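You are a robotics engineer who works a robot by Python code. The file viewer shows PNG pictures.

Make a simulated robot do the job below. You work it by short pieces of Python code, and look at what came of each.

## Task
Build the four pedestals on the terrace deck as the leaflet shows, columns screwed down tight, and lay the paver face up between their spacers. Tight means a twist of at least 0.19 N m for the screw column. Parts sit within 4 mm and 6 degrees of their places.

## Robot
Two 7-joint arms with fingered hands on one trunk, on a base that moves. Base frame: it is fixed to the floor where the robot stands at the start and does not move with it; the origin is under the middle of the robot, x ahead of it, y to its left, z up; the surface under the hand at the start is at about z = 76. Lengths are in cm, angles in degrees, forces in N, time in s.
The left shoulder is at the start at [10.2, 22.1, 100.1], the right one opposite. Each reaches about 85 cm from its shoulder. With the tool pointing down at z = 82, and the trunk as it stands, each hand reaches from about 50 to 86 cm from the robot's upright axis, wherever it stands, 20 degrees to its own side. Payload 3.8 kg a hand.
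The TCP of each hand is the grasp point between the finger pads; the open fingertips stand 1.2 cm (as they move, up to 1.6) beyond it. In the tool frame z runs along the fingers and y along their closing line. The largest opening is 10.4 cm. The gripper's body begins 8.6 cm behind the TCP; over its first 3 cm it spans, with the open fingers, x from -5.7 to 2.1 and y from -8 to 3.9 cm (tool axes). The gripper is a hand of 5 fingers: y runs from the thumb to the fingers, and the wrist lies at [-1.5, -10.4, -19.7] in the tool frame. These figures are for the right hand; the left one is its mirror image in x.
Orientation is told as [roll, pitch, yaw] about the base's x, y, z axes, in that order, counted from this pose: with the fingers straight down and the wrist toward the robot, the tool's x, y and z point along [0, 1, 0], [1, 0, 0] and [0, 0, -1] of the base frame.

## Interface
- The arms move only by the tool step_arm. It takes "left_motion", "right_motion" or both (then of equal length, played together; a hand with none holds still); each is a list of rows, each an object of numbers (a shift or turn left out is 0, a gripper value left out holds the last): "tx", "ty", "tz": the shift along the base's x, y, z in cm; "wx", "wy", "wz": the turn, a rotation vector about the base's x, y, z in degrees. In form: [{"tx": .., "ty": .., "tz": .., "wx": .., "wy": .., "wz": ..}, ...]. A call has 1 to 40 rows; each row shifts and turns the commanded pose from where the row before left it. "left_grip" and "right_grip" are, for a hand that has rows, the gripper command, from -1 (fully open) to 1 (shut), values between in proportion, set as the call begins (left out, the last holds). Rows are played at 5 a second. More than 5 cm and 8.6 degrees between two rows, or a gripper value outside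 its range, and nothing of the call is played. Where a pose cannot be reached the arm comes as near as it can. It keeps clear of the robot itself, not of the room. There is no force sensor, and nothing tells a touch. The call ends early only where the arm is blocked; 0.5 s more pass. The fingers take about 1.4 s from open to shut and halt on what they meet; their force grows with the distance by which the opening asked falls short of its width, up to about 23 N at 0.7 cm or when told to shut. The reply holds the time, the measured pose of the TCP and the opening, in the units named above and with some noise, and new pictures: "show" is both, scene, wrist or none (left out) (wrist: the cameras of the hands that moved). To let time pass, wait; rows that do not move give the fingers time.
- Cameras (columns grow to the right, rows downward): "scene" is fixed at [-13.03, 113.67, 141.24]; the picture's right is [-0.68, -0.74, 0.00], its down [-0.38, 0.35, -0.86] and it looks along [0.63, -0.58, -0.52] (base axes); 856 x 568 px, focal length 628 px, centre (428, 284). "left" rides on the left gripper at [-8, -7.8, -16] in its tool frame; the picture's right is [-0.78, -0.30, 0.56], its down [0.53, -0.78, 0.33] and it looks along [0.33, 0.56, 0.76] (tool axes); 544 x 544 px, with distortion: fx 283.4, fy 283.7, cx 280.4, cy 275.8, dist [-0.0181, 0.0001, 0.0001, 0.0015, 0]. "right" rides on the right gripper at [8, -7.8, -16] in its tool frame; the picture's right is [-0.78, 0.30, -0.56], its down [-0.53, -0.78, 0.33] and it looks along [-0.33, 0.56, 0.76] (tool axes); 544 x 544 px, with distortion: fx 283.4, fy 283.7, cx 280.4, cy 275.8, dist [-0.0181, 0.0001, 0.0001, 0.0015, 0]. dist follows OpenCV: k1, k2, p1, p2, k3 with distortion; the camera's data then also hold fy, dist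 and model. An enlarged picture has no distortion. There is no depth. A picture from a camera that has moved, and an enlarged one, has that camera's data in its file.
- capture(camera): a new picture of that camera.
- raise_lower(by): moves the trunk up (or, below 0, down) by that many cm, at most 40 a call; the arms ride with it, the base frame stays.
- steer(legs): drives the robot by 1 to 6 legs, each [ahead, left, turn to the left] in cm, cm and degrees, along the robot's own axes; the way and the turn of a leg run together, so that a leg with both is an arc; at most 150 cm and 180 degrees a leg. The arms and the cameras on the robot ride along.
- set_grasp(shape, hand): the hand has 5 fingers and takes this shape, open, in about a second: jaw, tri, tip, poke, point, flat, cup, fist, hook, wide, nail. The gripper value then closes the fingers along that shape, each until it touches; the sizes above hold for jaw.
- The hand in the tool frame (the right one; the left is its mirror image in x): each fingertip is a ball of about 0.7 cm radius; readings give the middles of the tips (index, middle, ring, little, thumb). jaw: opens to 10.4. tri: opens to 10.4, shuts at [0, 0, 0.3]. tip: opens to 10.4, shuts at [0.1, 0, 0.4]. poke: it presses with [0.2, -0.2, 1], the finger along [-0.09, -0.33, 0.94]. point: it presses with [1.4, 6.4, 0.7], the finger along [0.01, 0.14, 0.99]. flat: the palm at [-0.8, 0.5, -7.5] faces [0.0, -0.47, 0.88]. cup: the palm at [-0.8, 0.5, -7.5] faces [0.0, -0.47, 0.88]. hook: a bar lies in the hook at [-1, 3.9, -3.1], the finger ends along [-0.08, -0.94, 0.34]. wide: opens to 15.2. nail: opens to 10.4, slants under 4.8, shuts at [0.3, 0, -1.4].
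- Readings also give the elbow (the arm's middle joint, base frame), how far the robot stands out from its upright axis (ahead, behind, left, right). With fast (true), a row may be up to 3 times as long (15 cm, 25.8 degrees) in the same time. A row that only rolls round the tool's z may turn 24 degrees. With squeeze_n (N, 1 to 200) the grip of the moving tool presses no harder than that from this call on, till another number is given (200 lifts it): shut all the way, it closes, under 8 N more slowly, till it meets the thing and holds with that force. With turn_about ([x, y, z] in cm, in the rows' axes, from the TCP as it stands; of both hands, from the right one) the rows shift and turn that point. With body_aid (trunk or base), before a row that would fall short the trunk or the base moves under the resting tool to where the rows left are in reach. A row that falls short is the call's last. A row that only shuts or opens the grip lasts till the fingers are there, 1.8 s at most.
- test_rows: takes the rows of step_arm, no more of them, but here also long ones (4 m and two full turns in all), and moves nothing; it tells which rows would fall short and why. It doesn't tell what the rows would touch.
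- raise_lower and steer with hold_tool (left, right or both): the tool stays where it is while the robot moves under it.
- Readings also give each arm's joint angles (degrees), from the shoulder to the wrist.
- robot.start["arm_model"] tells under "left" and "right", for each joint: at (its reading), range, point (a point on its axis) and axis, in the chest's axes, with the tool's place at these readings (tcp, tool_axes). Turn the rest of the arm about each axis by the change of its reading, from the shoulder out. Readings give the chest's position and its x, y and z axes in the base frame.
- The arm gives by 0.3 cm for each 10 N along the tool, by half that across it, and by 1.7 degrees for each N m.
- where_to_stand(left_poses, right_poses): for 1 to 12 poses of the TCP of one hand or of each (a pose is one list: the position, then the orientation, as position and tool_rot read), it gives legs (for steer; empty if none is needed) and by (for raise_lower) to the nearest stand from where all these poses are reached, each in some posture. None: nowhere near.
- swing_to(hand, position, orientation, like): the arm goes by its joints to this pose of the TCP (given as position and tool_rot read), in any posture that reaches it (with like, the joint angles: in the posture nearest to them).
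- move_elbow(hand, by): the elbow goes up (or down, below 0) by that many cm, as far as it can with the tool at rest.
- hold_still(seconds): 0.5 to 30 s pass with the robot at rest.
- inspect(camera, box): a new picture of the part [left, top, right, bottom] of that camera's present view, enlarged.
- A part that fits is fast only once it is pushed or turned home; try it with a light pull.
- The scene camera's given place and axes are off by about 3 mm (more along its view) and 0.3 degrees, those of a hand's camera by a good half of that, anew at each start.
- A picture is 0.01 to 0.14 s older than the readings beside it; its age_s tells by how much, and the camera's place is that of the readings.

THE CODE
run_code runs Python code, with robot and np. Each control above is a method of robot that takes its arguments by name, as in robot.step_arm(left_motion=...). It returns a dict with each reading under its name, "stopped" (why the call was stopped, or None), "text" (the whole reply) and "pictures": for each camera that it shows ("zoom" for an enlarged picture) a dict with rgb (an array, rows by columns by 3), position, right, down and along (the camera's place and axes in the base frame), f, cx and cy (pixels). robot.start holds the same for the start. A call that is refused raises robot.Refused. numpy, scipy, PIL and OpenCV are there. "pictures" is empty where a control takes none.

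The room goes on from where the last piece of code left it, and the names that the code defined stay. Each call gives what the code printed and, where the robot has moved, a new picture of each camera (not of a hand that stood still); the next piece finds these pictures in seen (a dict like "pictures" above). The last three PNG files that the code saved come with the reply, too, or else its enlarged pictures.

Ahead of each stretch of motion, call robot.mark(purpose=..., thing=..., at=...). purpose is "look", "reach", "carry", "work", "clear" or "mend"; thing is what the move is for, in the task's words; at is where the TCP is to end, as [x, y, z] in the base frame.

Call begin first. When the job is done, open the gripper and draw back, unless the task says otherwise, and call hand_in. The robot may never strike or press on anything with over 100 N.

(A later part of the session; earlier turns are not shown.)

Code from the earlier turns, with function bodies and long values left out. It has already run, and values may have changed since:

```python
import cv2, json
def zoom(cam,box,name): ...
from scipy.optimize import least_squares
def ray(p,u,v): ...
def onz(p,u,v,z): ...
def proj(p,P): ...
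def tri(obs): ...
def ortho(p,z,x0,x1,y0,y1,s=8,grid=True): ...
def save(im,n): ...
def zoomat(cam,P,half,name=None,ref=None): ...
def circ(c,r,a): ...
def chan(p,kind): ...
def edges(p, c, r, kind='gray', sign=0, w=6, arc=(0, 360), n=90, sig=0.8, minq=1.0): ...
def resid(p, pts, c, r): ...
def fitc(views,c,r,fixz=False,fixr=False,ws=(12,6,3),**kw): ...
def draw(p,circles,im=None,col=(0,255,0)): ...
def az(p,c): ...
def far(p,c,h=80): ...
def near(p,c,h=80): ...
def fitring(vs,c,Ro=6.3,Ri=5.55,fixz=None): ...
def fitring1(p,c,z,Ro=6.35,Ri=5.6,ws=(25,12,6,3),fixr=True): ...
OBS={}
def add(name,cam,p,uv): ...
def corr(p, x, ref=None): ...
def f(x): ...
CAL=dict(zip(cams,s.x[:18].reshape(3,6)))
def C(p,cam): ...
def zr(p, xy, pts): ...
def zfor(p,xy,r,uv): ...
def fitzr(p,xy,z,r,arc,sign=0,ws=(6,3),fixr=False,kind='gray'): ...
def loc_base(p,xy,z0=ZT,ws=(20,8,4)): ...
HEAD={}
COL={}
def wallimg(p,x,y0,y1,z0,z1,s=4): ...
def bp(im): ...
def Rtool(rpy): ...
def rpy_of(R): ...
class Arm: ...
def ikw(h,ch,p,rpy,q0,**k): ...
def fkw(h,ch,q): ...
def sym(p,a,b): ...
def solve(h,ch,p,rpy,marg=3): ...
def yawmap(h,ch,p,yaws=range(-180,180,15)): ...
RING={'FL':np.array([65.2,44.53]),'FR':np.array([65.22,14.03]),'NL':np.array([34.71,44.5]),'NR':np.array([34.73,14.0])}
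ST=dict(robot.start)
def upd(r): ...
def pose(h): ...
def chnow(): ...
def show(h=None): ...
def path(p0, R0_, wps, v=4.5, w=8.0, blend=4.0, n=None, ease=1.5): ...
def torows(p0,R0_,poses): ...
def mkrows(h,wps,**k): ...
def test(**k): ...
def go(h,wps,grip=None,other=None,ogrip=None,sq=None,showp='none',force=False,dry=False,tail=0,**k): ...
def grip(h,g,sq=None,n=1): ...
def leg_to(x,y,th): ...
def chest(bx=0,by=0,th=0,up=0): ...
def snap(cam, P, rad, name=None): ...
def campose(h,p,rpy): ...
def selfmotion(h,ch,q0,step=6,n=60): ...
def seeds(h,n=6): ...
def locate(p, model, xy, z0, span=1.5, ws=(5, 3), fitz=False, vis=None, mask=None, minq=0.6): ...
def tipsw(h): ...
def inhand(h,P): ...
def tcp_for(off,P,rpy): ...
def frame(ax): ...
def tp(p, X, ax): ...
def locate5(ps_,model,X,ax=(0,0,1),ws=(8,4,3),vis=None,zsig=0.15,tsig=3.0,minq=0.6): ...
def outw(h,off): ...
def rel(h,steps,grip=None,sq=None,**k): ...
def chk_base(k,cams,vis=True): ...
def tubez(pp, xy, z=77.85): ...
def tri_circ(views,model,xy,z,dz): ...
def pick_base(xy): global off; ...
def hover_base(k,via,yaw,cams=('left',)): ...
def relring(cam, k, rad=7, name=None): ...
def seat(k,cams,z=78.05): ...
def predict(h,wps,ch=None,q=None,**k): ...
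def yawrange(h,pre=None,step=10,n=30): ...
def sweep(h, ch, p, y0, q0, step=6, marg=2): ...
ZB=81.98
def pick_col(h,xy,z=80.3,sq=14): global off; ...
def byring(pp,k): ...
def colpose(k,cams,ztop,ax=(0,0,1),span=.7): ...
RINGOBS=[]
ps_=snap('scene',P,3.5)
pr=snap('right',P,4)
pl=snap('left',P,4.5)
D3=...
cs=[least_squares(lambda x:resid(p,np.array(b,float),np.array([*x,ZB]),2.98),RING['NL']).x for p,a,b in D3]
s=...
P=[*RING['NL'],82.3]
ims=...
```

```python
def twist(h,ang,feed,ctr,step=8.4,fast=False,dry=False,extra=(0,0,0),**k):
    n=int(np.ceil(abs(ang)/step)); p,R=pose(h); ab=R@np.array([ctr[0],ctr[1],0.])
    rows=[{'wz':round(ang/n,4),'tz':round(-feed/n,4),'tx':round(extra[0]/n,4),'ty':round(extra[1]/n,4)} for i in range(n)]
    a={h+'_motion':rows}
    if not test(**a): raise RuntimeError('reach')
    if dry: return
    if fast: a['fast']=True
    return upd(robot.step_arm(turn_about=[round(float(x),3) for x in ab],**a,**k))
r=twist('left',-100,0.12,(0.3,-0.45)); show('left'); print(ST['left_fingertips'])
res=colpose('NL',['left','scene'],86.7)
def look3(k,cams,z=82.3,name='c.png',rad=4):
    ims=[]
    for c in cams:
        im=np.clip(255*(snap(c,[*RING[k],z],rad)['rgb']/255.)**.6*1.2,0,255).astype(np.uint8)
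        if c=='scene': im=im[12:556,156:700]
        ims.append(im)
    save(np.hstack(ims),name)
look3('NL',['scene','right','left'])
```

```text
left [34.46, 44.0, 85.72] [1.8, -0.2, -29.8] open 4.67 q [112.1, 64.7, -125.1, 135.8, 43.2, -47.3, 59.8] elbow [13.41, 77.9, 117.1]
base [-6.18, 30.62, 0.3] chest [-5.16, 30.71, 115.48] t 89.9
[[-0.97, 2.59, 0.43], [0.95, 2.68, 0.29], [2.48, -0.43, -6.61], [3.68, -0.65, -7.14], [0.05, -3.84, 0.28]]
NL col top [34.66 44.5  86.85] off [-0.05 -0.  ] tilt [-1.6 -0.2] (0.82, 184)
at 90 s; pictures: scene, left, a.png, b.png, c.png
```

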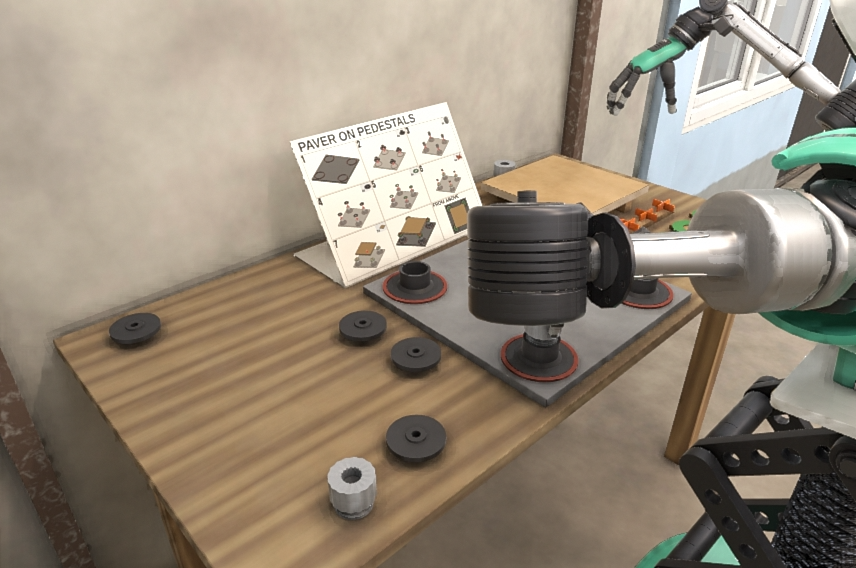

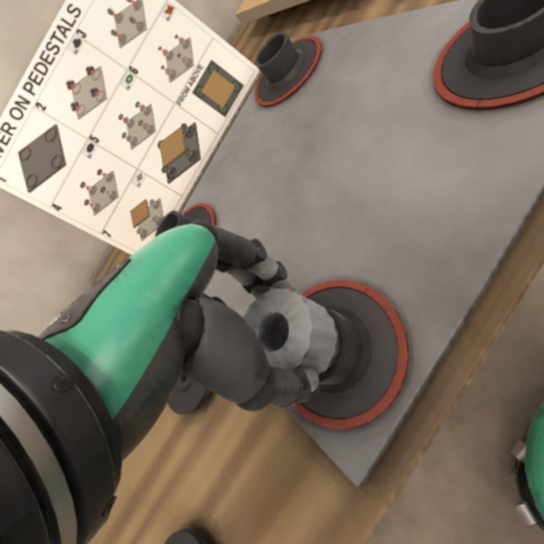

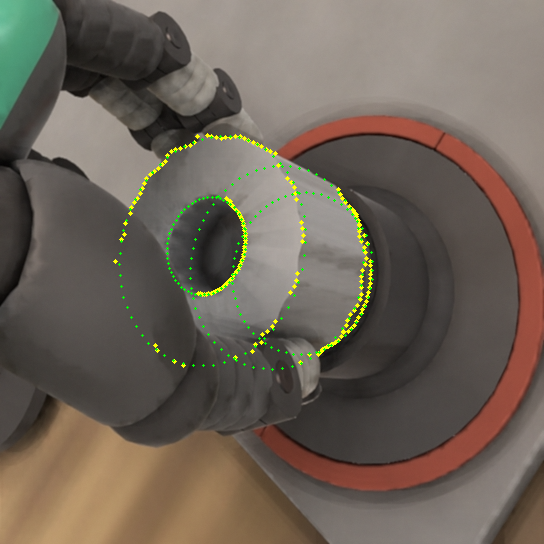

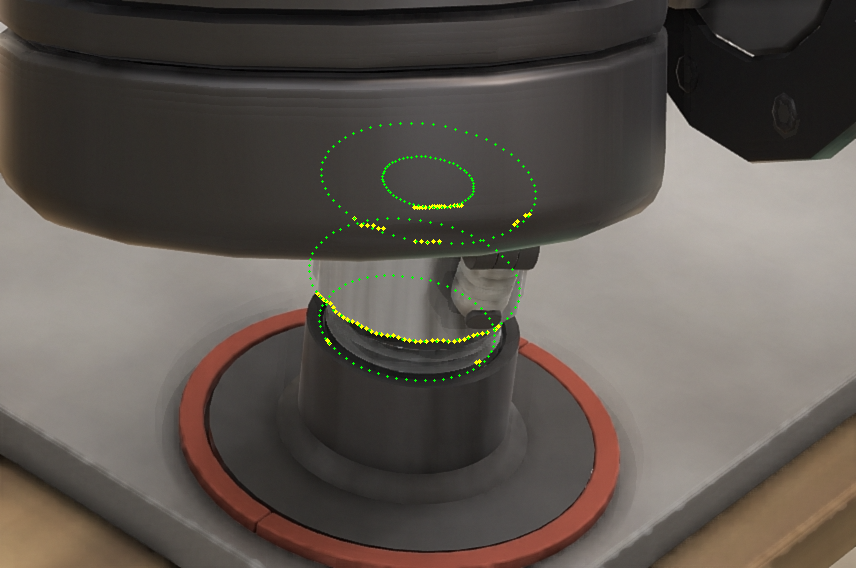

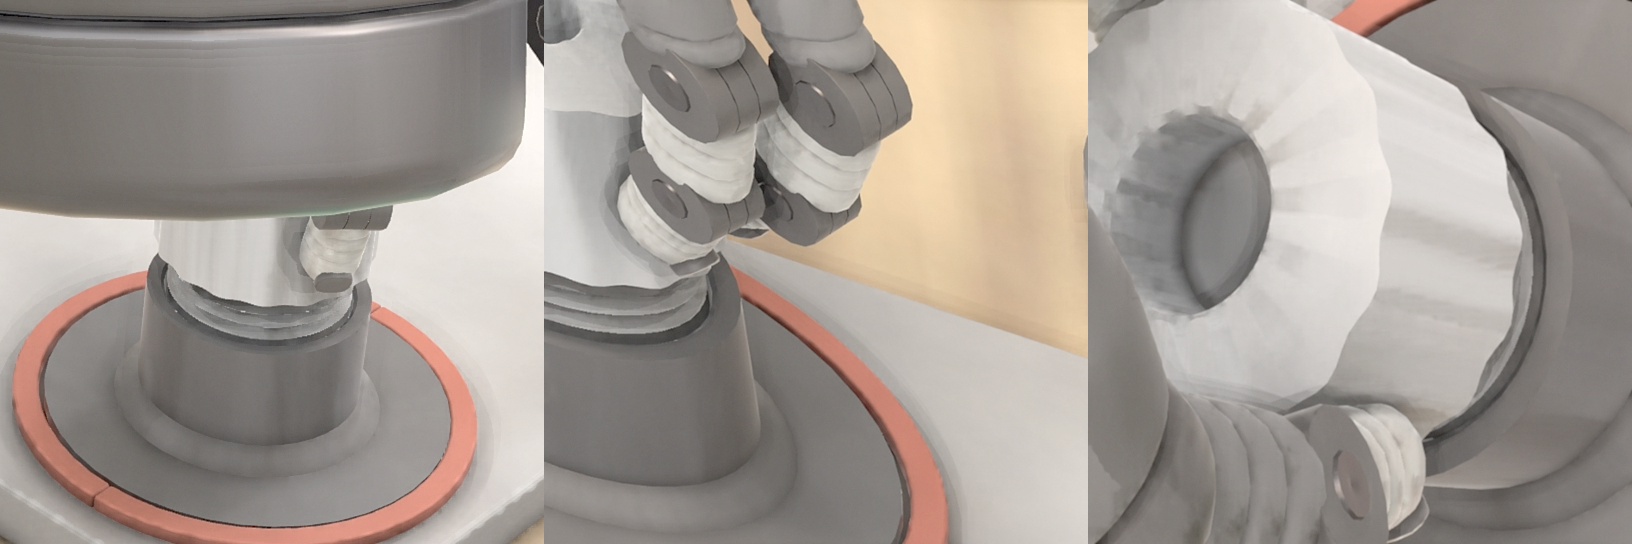

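```python
r=rel('left',[(.07,.07,0,-1.0,1.1,0)])
r=twist('left',-190,0.22,(0.25,-0.5)); show('left'); print(ST['left_fingertips'])
res=colpose('NL',['left','scene'],86.6)
look3('NL',['scene','right','left'])
```

```text
left [34.12, 45.16, 85.32] [0.1, 0.2, 140.4] open 4.73 q [104.3, 27.9, -114.2, 95.3, 109.6, -102.0, -155.6] elbow [25.99, 64.26, 116.97]
base [-6.18, 30.61, 0.3] chest [-5.24, 30.61, 115.74] t 95.2
[[-0.92, 2.48, 0.39], [0.92, 2.74, 0.37], [2.48, -0.43, -6.61], [3.68, -0.65, -7.14], [0.13, -3.96, 0.29]]
NL col top [34.67 44.41 86.62] off [-0.04 -0.09] tilt [ 0.6 -1.5] (0.82, 240)
at 95 s; pictures: scene, left, a.png, b.png, c.png
```

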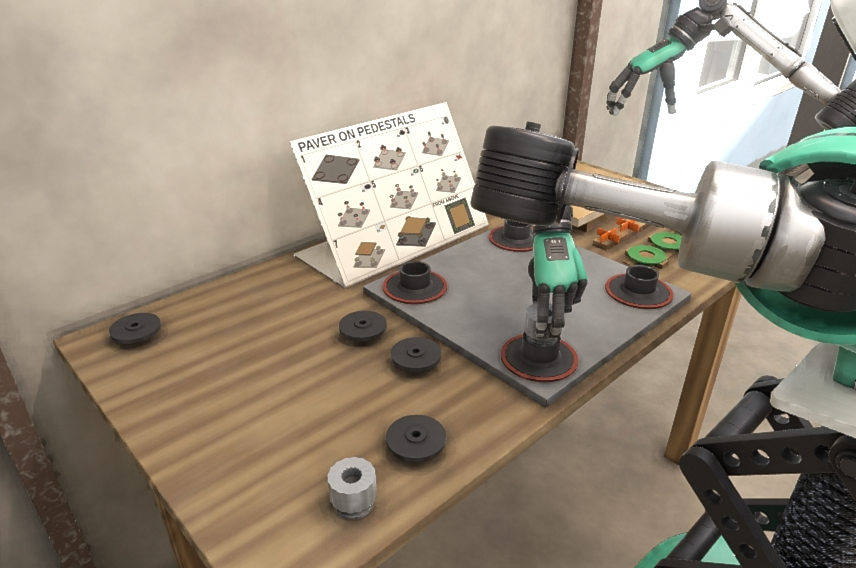

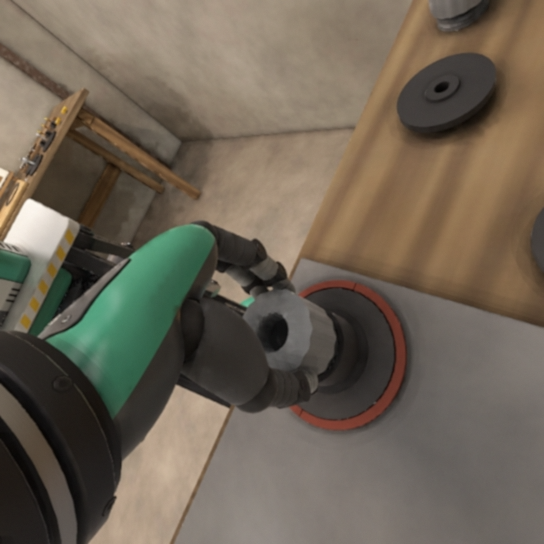

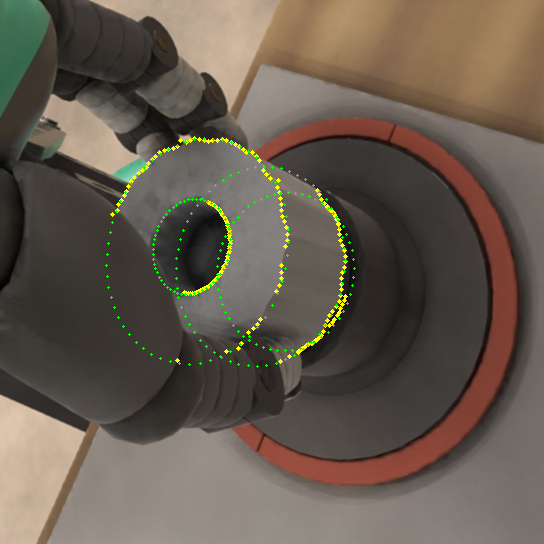

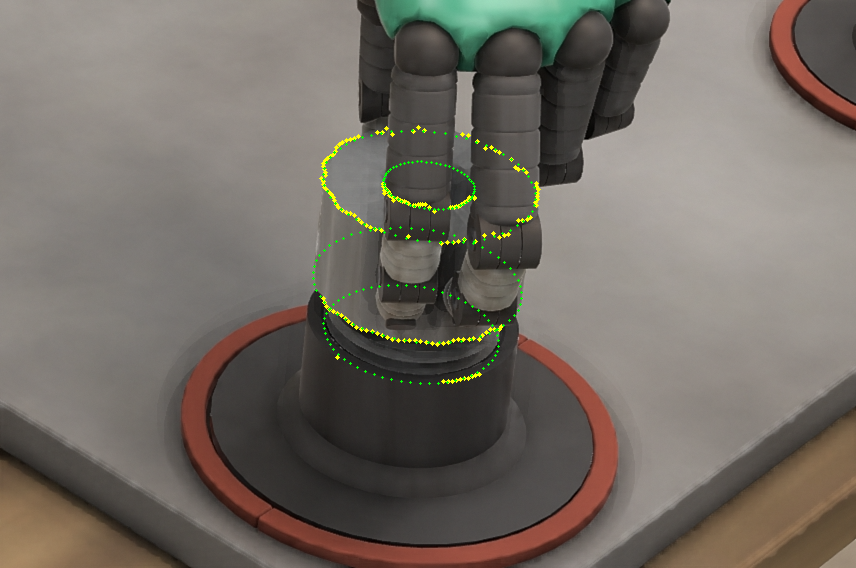

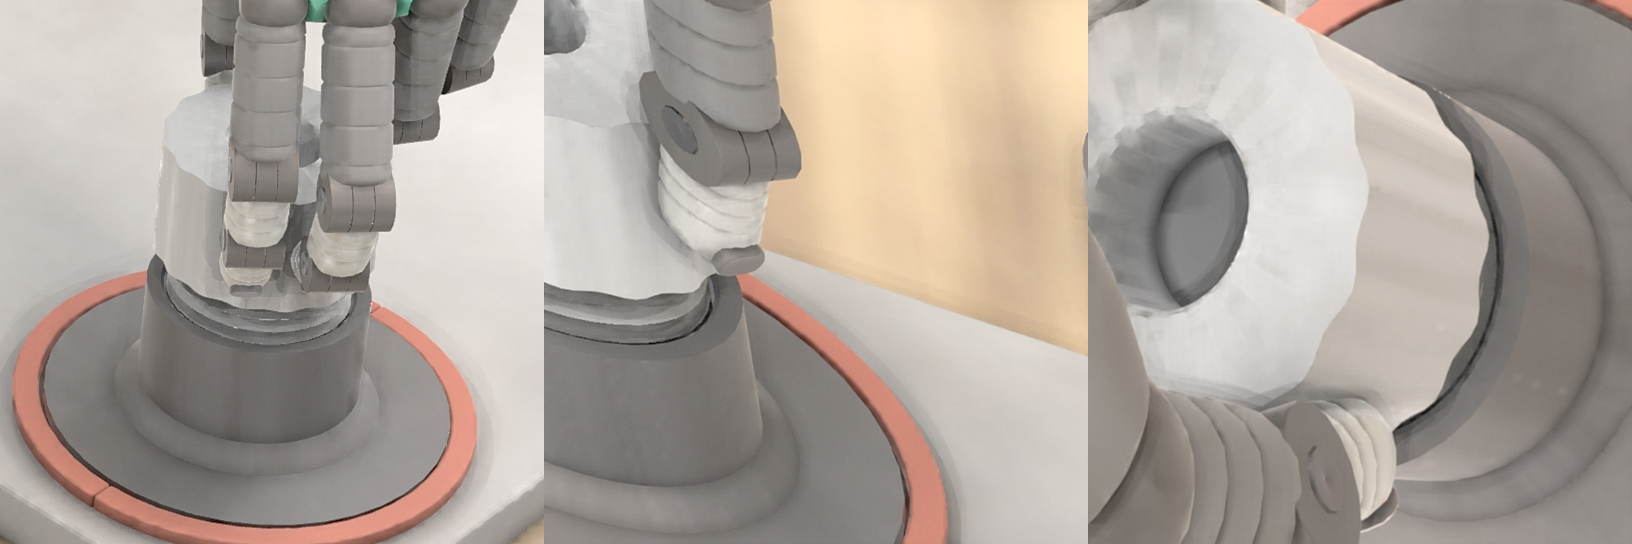

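```python
r=grip('left',-0.55); show('left'); print(ST['left_fingertips'])
res=colpose('NL',['left','scene'],86.6)
look3('NL',['scene','right','left'])
for c,k,p,uv,n in RINGOBS:
    if c=='left': print(k,onz(p,*uv,78.27),p['position'],n)
```

```text
left [34.17, 45.18, 85.12] [0.1, 0.0, 140.3] open 7.99 q [104.0, 27.8, -114.3, 95.1, 109.4, -101.9, -155.7] elbow [25.9, 63.92, 116.58]
base [-6.18, 30.61, 0.3] chest [-5.23, 30.65, 115.75] t 96.8
[[-1.01, 4.76, 0.37], [0.8, 4.77, 0.41], [2.52, -0.72, -5.59], [3.7, -0.62, -6.34], [0.03, -4.84, 0.27]]
NL col top [34.68 44.43 86.63] off [-0.03 -0.07] tilt [ 0.1 -1.2] (0.89, 223)
NL [34.44 44.83 78.27] [ 40.21  34.8  102.06] 81
NL [34.57 44.75 78.27] [ 40.21  34.58 101.57] 82
NL [34.74 44.26 78.27] [ 23.68  40.3  101.45] 83
NL [34.12 44.57 78.27] [ 45.24  46.31 101.4 ] 81
NL [34.1  44.69 78.27] [ 45.2   46.38 101.12] 78
at 97 s; pictures: scene, left, a.png, b.png, c.png
```

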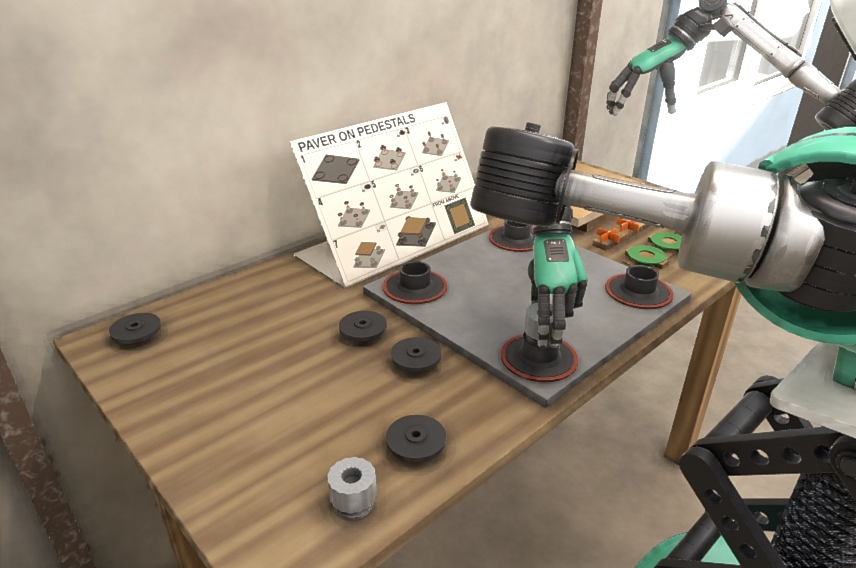

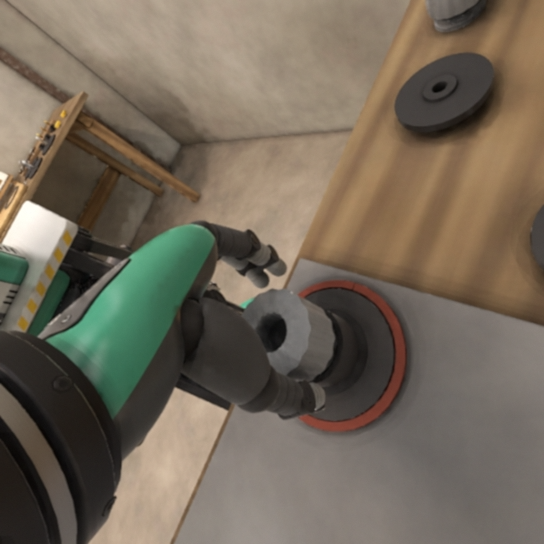

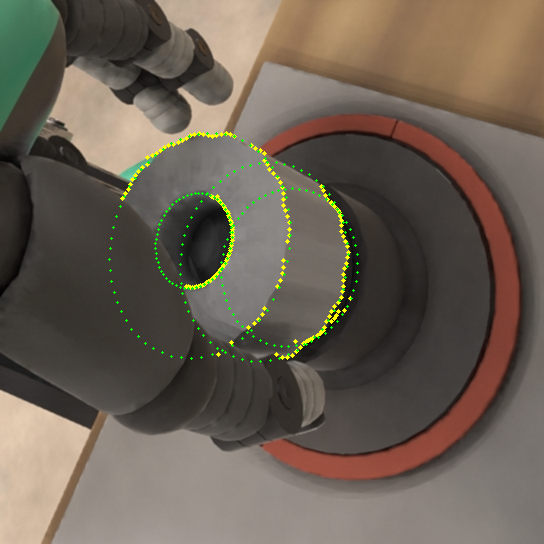

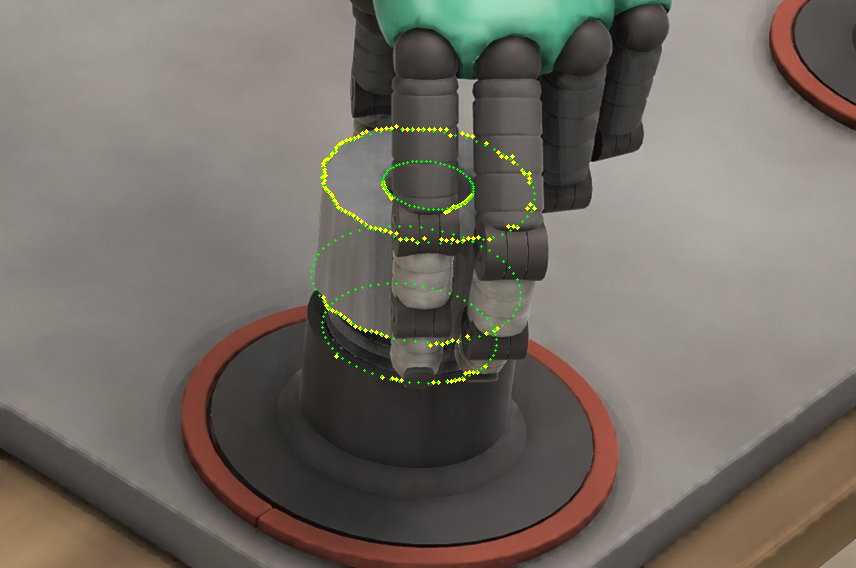

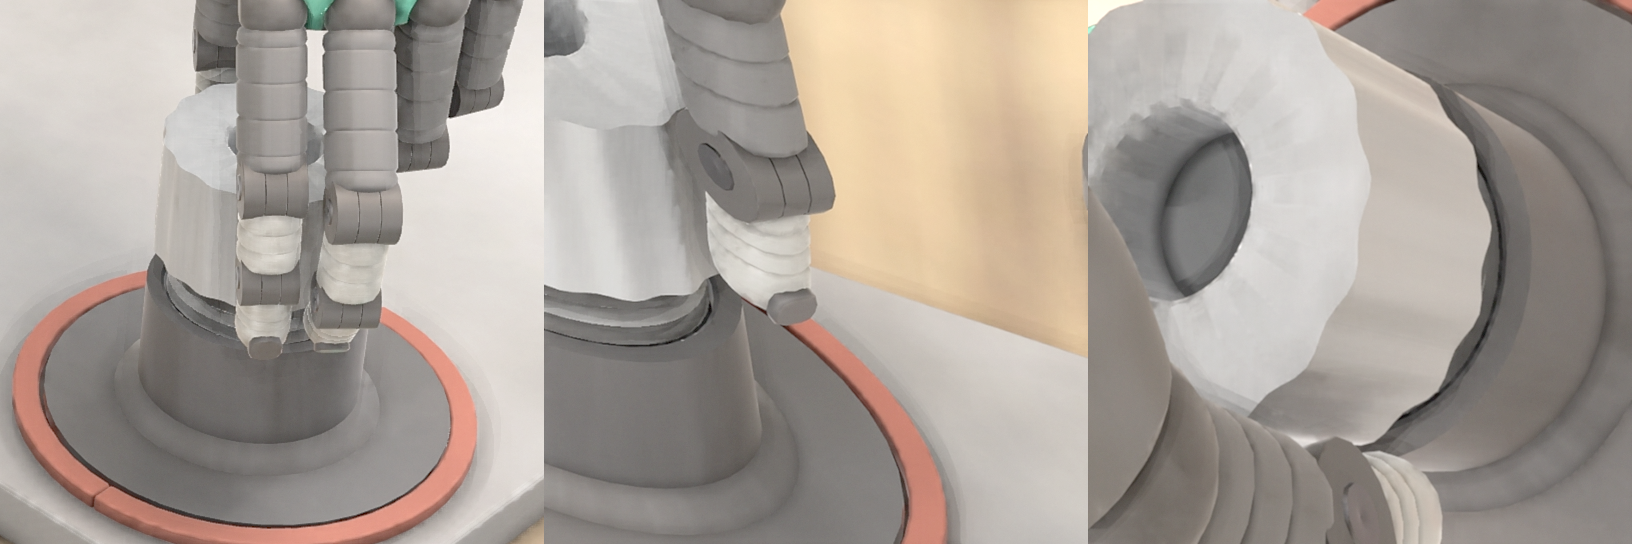

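```python
CAL0={k:v.copy() for k,v in CAL.items()}
ALL=[]   # (cam, picture without correction, feature, uv, pose group)
for n in OBS:
    for cam,p,uv in OBS[n]: ALL.append((cam,p,n,uv,cam+'0'))
def uncorr(p,cam): return corr(p,-CAL[cam])
def flush():
    global RINGOBS
    for c,k,p,uv,n in RINGOBS:
        if n>=60: ALL.append((c,{a:b for a,b in uncorr(p,c).items() if a!='rgb'},k,uv,c+str(np.round(p['position'],2))))
    RINGOBS=[]
flush()
def bundle(update=True):
    names=sorted(set(a[2] for a in ALL)); cams=['scene','left','right']
    groups=sorted(set(a[4] for a in ALL if a[0]!='scene'))
    X0=np.array([tri([(a[1],*a[3]) for a in ALL if a[2]==n])[0] if n not in RING else [*RING[n],78.27] for n in names])
    ix={n:i for i,n in enumerate(names)}; gi={g:i for i,g in enumerate(groups)}; nf=len(names)
    def f(x):
        Cc=dict(zip(cams,x[:18].reshape(3,6))); X=x[18:18+3*nf].reshape(-1,3); G=x[18+3*nf:].reshape(-1,6); r=[]
        for cam,p,n,uv,g in ALL:
            o,d=ray(corr(p,Cc[cam]+(G[gi[g]] if cam!='scene' else 0)),*uv); v=X[ix[n]]-o; r+=list((v-d*(v@d))/0.03)
        r+=list(Cc['scene']/[.3,.3,.5,.3,.3,.3])+list(Cc['left']/.17)+list(Cc['right']/.17)+list((G/[.05,.05,.05,.08,.08,.08]).ravel())
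        for grp in (['FL','FR','NL','NR'],['s2','s3','s4'],['p1','p2','p3']):
            grp=[g for g in grp if g in ix]; r+=[(X[ix[grp[0]],2]-X[ix[g],2])/.015 for g in grp[1:]]
        if 'NR' in ix: r+=list((X[ix['NR']]+X[ix['FL']]-X[ix['NL']]-X[ix['FR']])/.02)
        r+=[(np.linalg.norm(X[ix['FL']]-X[ix[k]])-30.5)/.03 for k in('FR','NL')]
        return np.array(r)
    s=least_squares(f,np.r_[np.concatenate([CAL[c] for c in cams]),X0.ravel(),np.zeros(6*len(groups))]); print('cost',s.cost,len(ALL))
    newC=dict(zip(cams,s.x[:18].reshape(3,6))); print(newC)
    F=dict(zip(names,s.x[18:18+3*nf].reshape(-1,3)))
    for n in names: print(n,F[n])
    return newC,F
newC,F=bundle()
```

```text
cost 6.271380548983919 31
{'scene': array([ 0.25,  0.1 , -0.23,  0.06,  0.26,  0.01]), 'left': array([ 0.09,  0.19, -0.18, -0.01,  0.02, -0.02]), 'right': array([-0.04,  0.15, -0.08, -0.04, -0.11, -0.11])}
FL [64.91 44.5  78.28]
FR [64.97 14.   78.28]
NL [34.42 44.44 78.28]
c2 [36.64 58.1  81.36]
p1 [41.75 -1.54 77.57]
p2 [ 41.77 -11.05  77.57]
p3 [ 41.79 -20.56  77.57]
s2 [51.74 -9.76 79.1 ]
s3 [ 51.78 -17.76  79.11]
s4 [ 51.81 -25.81  79.1 ]
at 97 s; pictures: none, as the robot has not moved
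```

```python
CAL=newC
RING={'FL':np.array([64.92,44.5]),'FR':np.array([64.96,14.0]),'NL':np.array([34.42,44.45]),'NR':np.array([34.46,13.95])}
sh=np.array([-.29,-.04])
HEAD={k:v+sh for k,v in HEAD.items()}; COL={k:v+sh for k,v in COL.items()}
def ease(n,e=1.5):
    t=np.arange(1,n+1.); vm=1/(n-e)
    return np.where(t<e,vm*t*t/(2*e),np.where(t>n-e,1-vm*(n-t)**2/(2*e),vm*(t-e/2)))
def arc_rows(h,xy,ang,c1,z1,step,c_mid=None,c0=None,dz=None):
    # turn about the upright axis through xy; the axis lies at c (tool x,y)
    p,R=pose(h); y0=ST[h+'_tool_rot'][2]; n=int(np.ceil(abs(ang)/step+1.5)); out=[]
    cs=(R.T@np.r_[np.array(xy)-p[:2],0])[:2]; t0=np.array(ST[h+'_tool_rot'][:2])
    for f in ease(n):
        Rn=Rtool([*(t0*(1-f)),y0+ang*f]); c=cs*(1-f)+np.array(c1)*f
        if c_mid is not None: w=min(1,min(f,1-f)*6); c=c*(1-w)+np.array(c_mid)*w
        out.append((np.r_[np.array(xy)-(Rtool([0,0,y0+ang*f])@np.r_[c,0])[:2],p[2]+(z1-p[2])*f],Rn))
    return torows(p,R,out)
def turn_rows(h,ang,c,feed,step,pre=0.0):
    # relative rows: turn about the tool point c, going down by feed
    p,R=pose(h); y0=ST[h+'_tool_rot'][2]; n=int(np.ceil(abs(ang)/step+1.5)); R=Rtool([0,0,y0]); X=R@np.r_[c,0]; out=[]
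    for i,f in enumerate(ease(n)):
        Rn=Rtool([0,0,y0+ang*f]); out.append((X-Rn@np.r_[c,0]-[0,0,feed*f+pre*min(1,(i+1)/2)],Rn))
    return torows(np.zeros(3),R,out)
def play(h,rows,grip=None,sq=None,fast=False,check=True):
    a={h+'_motion':rows}
    if check and not test(**a): raise RuntimeError('reach')
    if grip is not None: a[h+'_grip']=grip
    if sq is not None: a['squeeze_n']=sq
    if fast: a['fast']=True
    return upd(robot.step_arm(**a))
CT={'left':(0.18,-0.42),'right':(-0.18,-0.42)}
play('left',arc_rows('left',RING['NL'],295,CT['left'],86.62-1.15,18,c_mid=(0,-.1)),fast=True); show('left')
res=colpose('NL',['left','scene'],86.6)
grip('left',1,sq=12); show('left'); print(ST['left_fingertips'])
look3('NL',['scene','right','left'])
```

```text
left [34.57, 44.77, 85.39] [0.0, 0.3, 75.1] open 7.99 q [98.9, 32.6, -108.4, 116.6, 70.2, -108.3, 159.6] elbow [24.7, 65.86, 114.9]
base [-6.18, 30.62, 0.3] chest [-5.28, 30.71, 115.74] t 101.1
NL col top [34.38 44.39 86.64] off [-0.04 -0.06] tilt [ 0.2 -1.4] (1.0, 232)
left [34.57, 44.75, 85.38] [0.1, 0.3, 75.0] open 5.07 q [98.9, 32.6, -108.4, 116.5, 70.3, -108.3, 159.5] elbow [24.59, 66.14, 114.63]
base [-6.18, 30.62, 0.3] chest [-5.26, 30.71, 115.73] t 103.0
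[[-0.82, 2.82, 0.32], [0.78, 2.98, 0.38], [2.52, -0.7, -5.56], [3.6, -0.78, -6.22], [-0.06, -3.83, 0.31]]
at 103 s; pictures: scene, left, a.png, b.png, c.png
```

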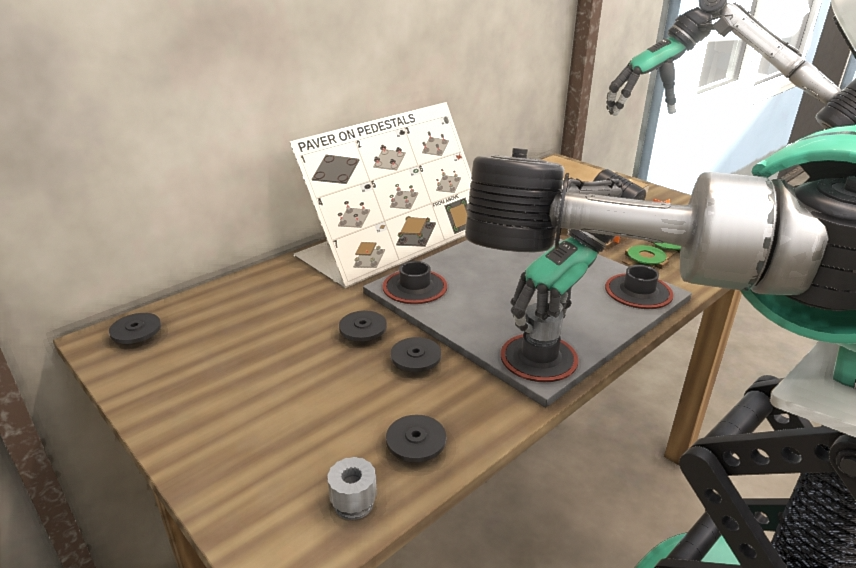

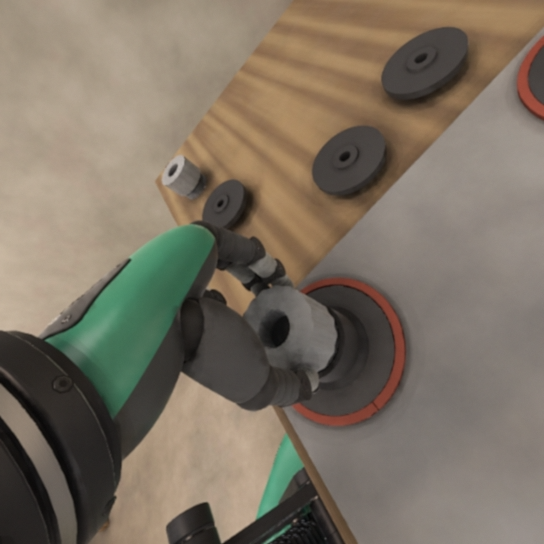

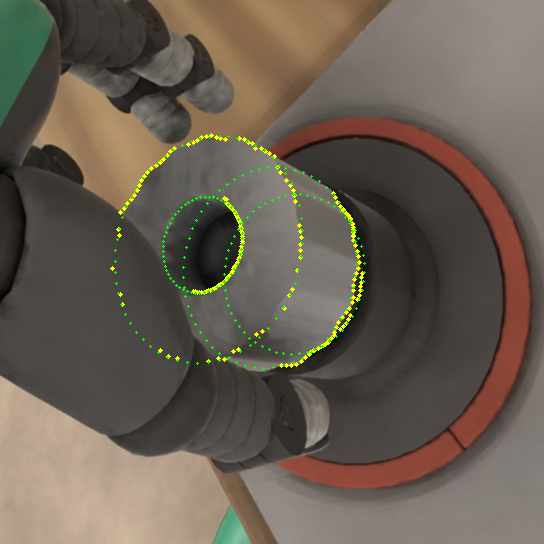

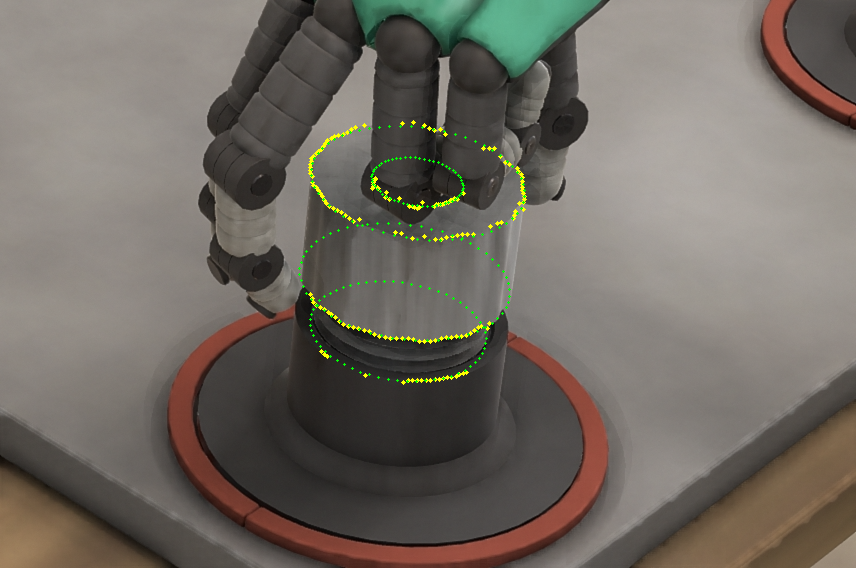

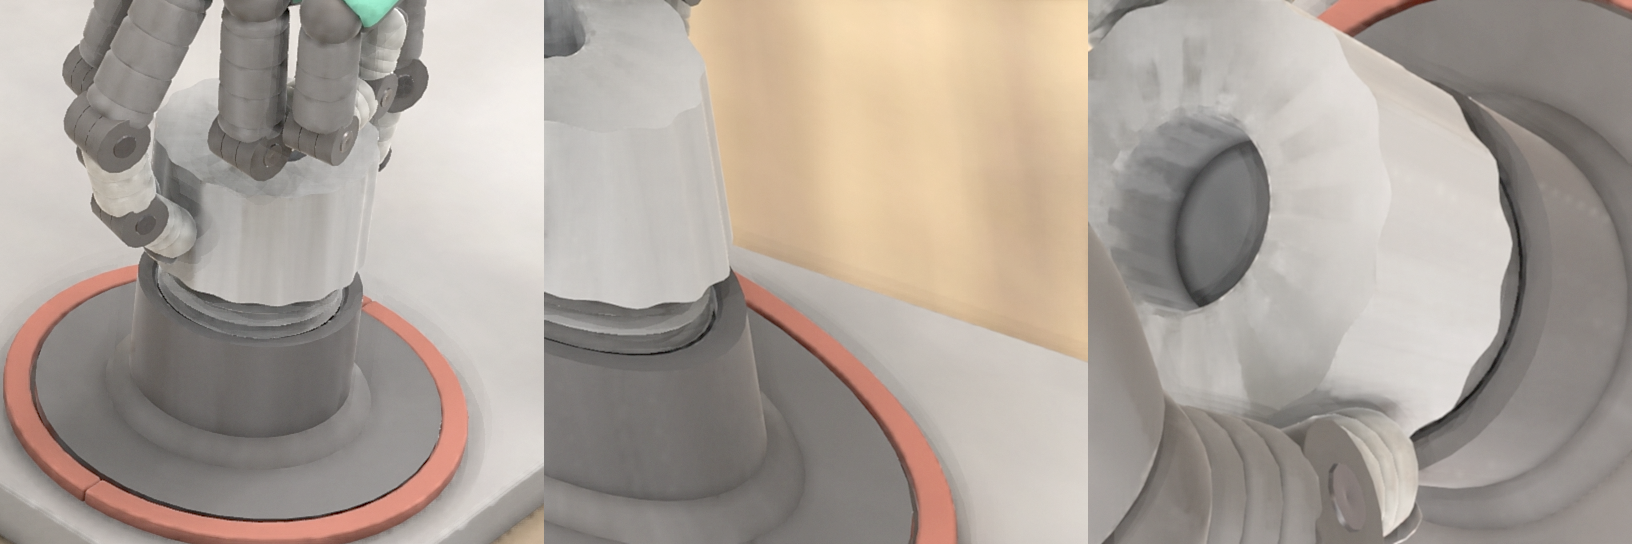

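```python
M_COL5=[(0,1.25,(100,260),1,'gray'),(0,2.93,(-100,100),0,'gray'),(0,2.93,(100,260),-1,'gray'),(-3.3,2.93,(120,240),-1,'gray')]
play('left',turn_rows('left',-300,CT['left'],0.33,14,pre=.3),fast=True); show('left'); print(ST['left_fingertips'])
res=colpose('NL',['left','scene'],86.3)
look3('NL',['scene','right','left'])
```

```text
left [34.25, 44.91, 85.03] [0.3, 0.2, 135.5] open 4.77 q [104.2, 26.9, -114.3, 95.6, 107.5, -102.5, -159.0] elbow [26.03, 63.19, 116.79]
base [-6.17, 30.61, 0.3] chest [-5.19, 30.63, 115.57] t 108.0
[[-0.86, 2.7, 0.4], [0.85, 2.98, 0.36], [2.5, -0.53, -6.48], [3.68, -0.58, -7.2], [-0.03, -3.74, 0.31]]
NL col top [34.47 44.34 86.32] off [ 0.05 -0.11] tilt [-0.1 -1.1] (0.98, 206)
at 108 s; pictures: scene, left, a.png, b.png, c.png
```

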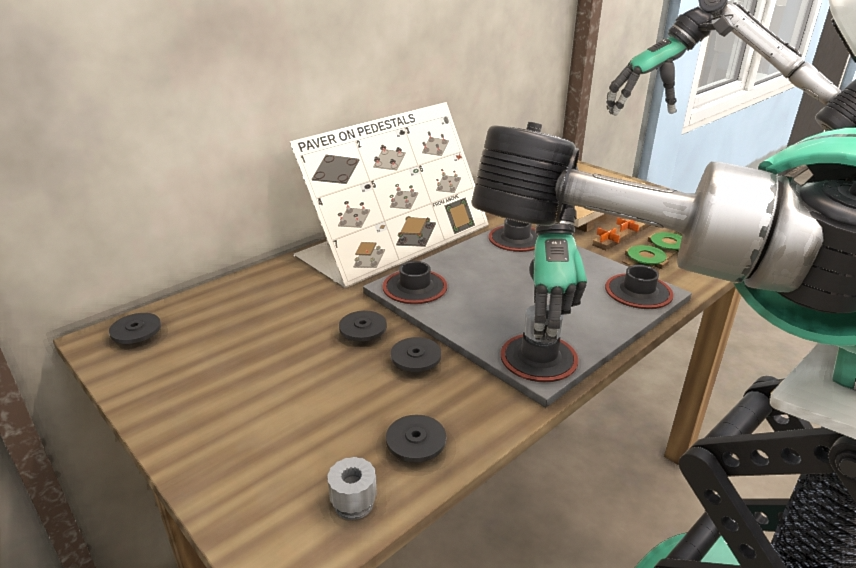

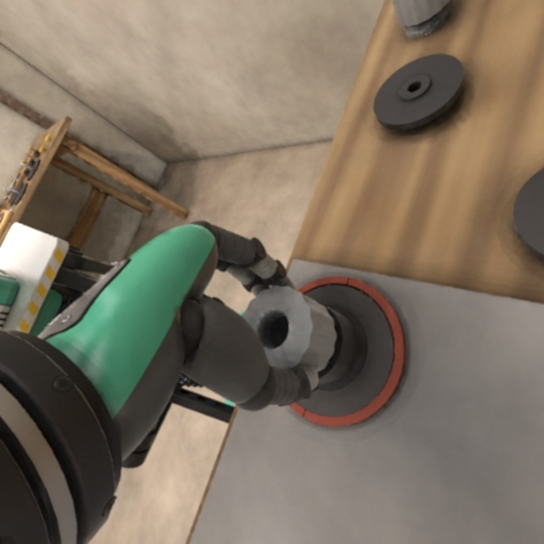

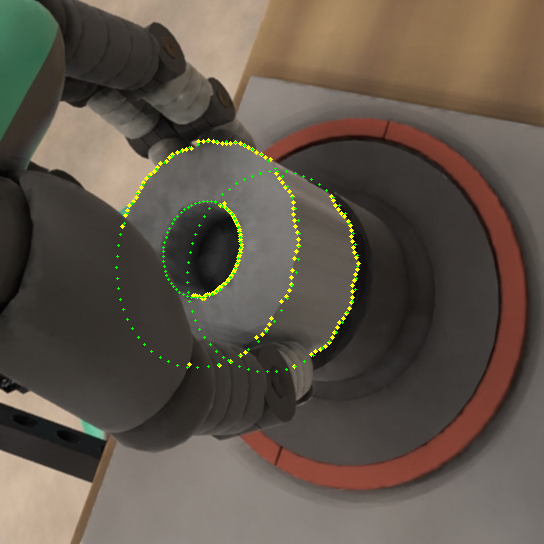

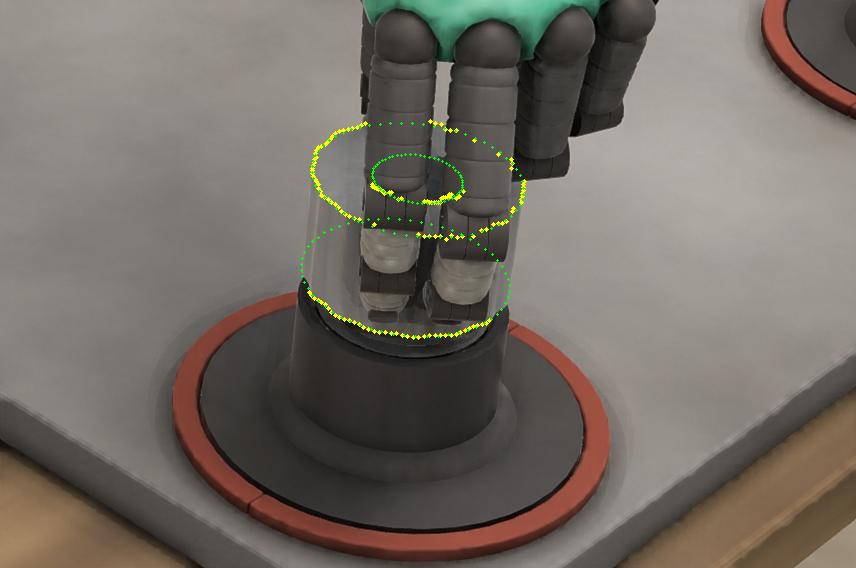

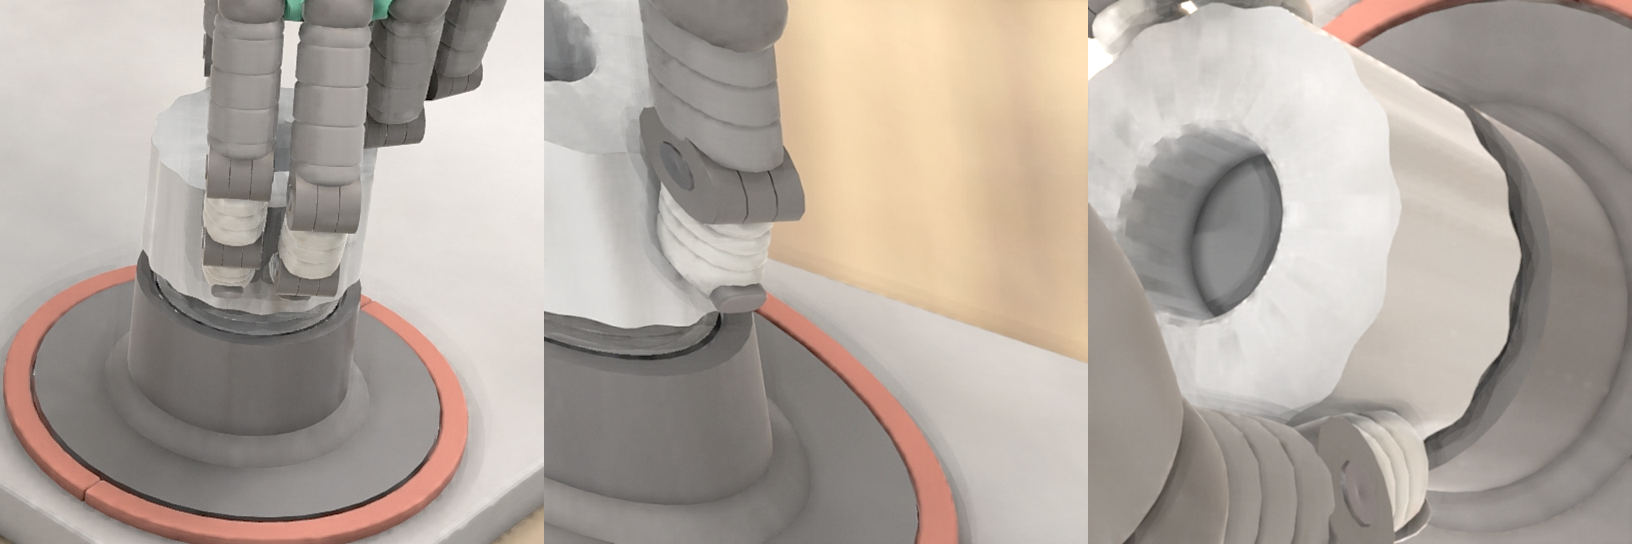

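```python
def rewind(h,k,ang,ztop,sq=12,g=-0.6):
    grip(h,g)
    play(h,arc_rows(h,RING[k],ang,CT[h],ztop-1.15,18,c_mid=(0,-.1)),fast=True)
    grip(h,1,sq=sq)
def stroke(h,ang,pre=.3,step=14):
    play(h,turn_rows(h,-ang,CT[h],0.4*ang/360,step,pre=pre),fast=True); show(h)
zt=86.31
for i in range(2):
    rewind('left','NL',300,zt); stroke('left',300)
    res=colpose('NL',['left','scene'],zt-.33); zt=res[0][2]
look3('NL',['scene','right','left'])
```

```text
left [34.35, 45.01, 84.62] [-0.1, 0.3, 135.4] open 4.75 q [103.0, 26.6, -114.3, 95.1, 106.5, -102.2, -159.0] elbow [26.17, 63.32, 116.86]
base [-6.17, 30.61, 0.3] chest [-5.15, 30.72, 115.84] t 121.0
NL col top [34.48 44.36 85.98] off [ 0.06 -0.09] tilt [-0.5 -0.4] (1.22, 199)
left [34.33, 44.75, 84.41] [0.4, 0.1, 135.4] open 4.85 q [102.6, 26.7, -113.6, 94.9, 106.5, -102.6, -159.0] elbow [26.05, 63.25, 116.32]
base [-6.18, 30.61, 0.3] chest [-5.2, 30.8, 115.63] t 133.8
NL col top [34.4  44.33 85.65] off [-0.02 -0.12] tilt [-0.3 -0.9] (0.93, 219)
at 134 s; pictures: scene, left, a.png, b.png, c.png
```

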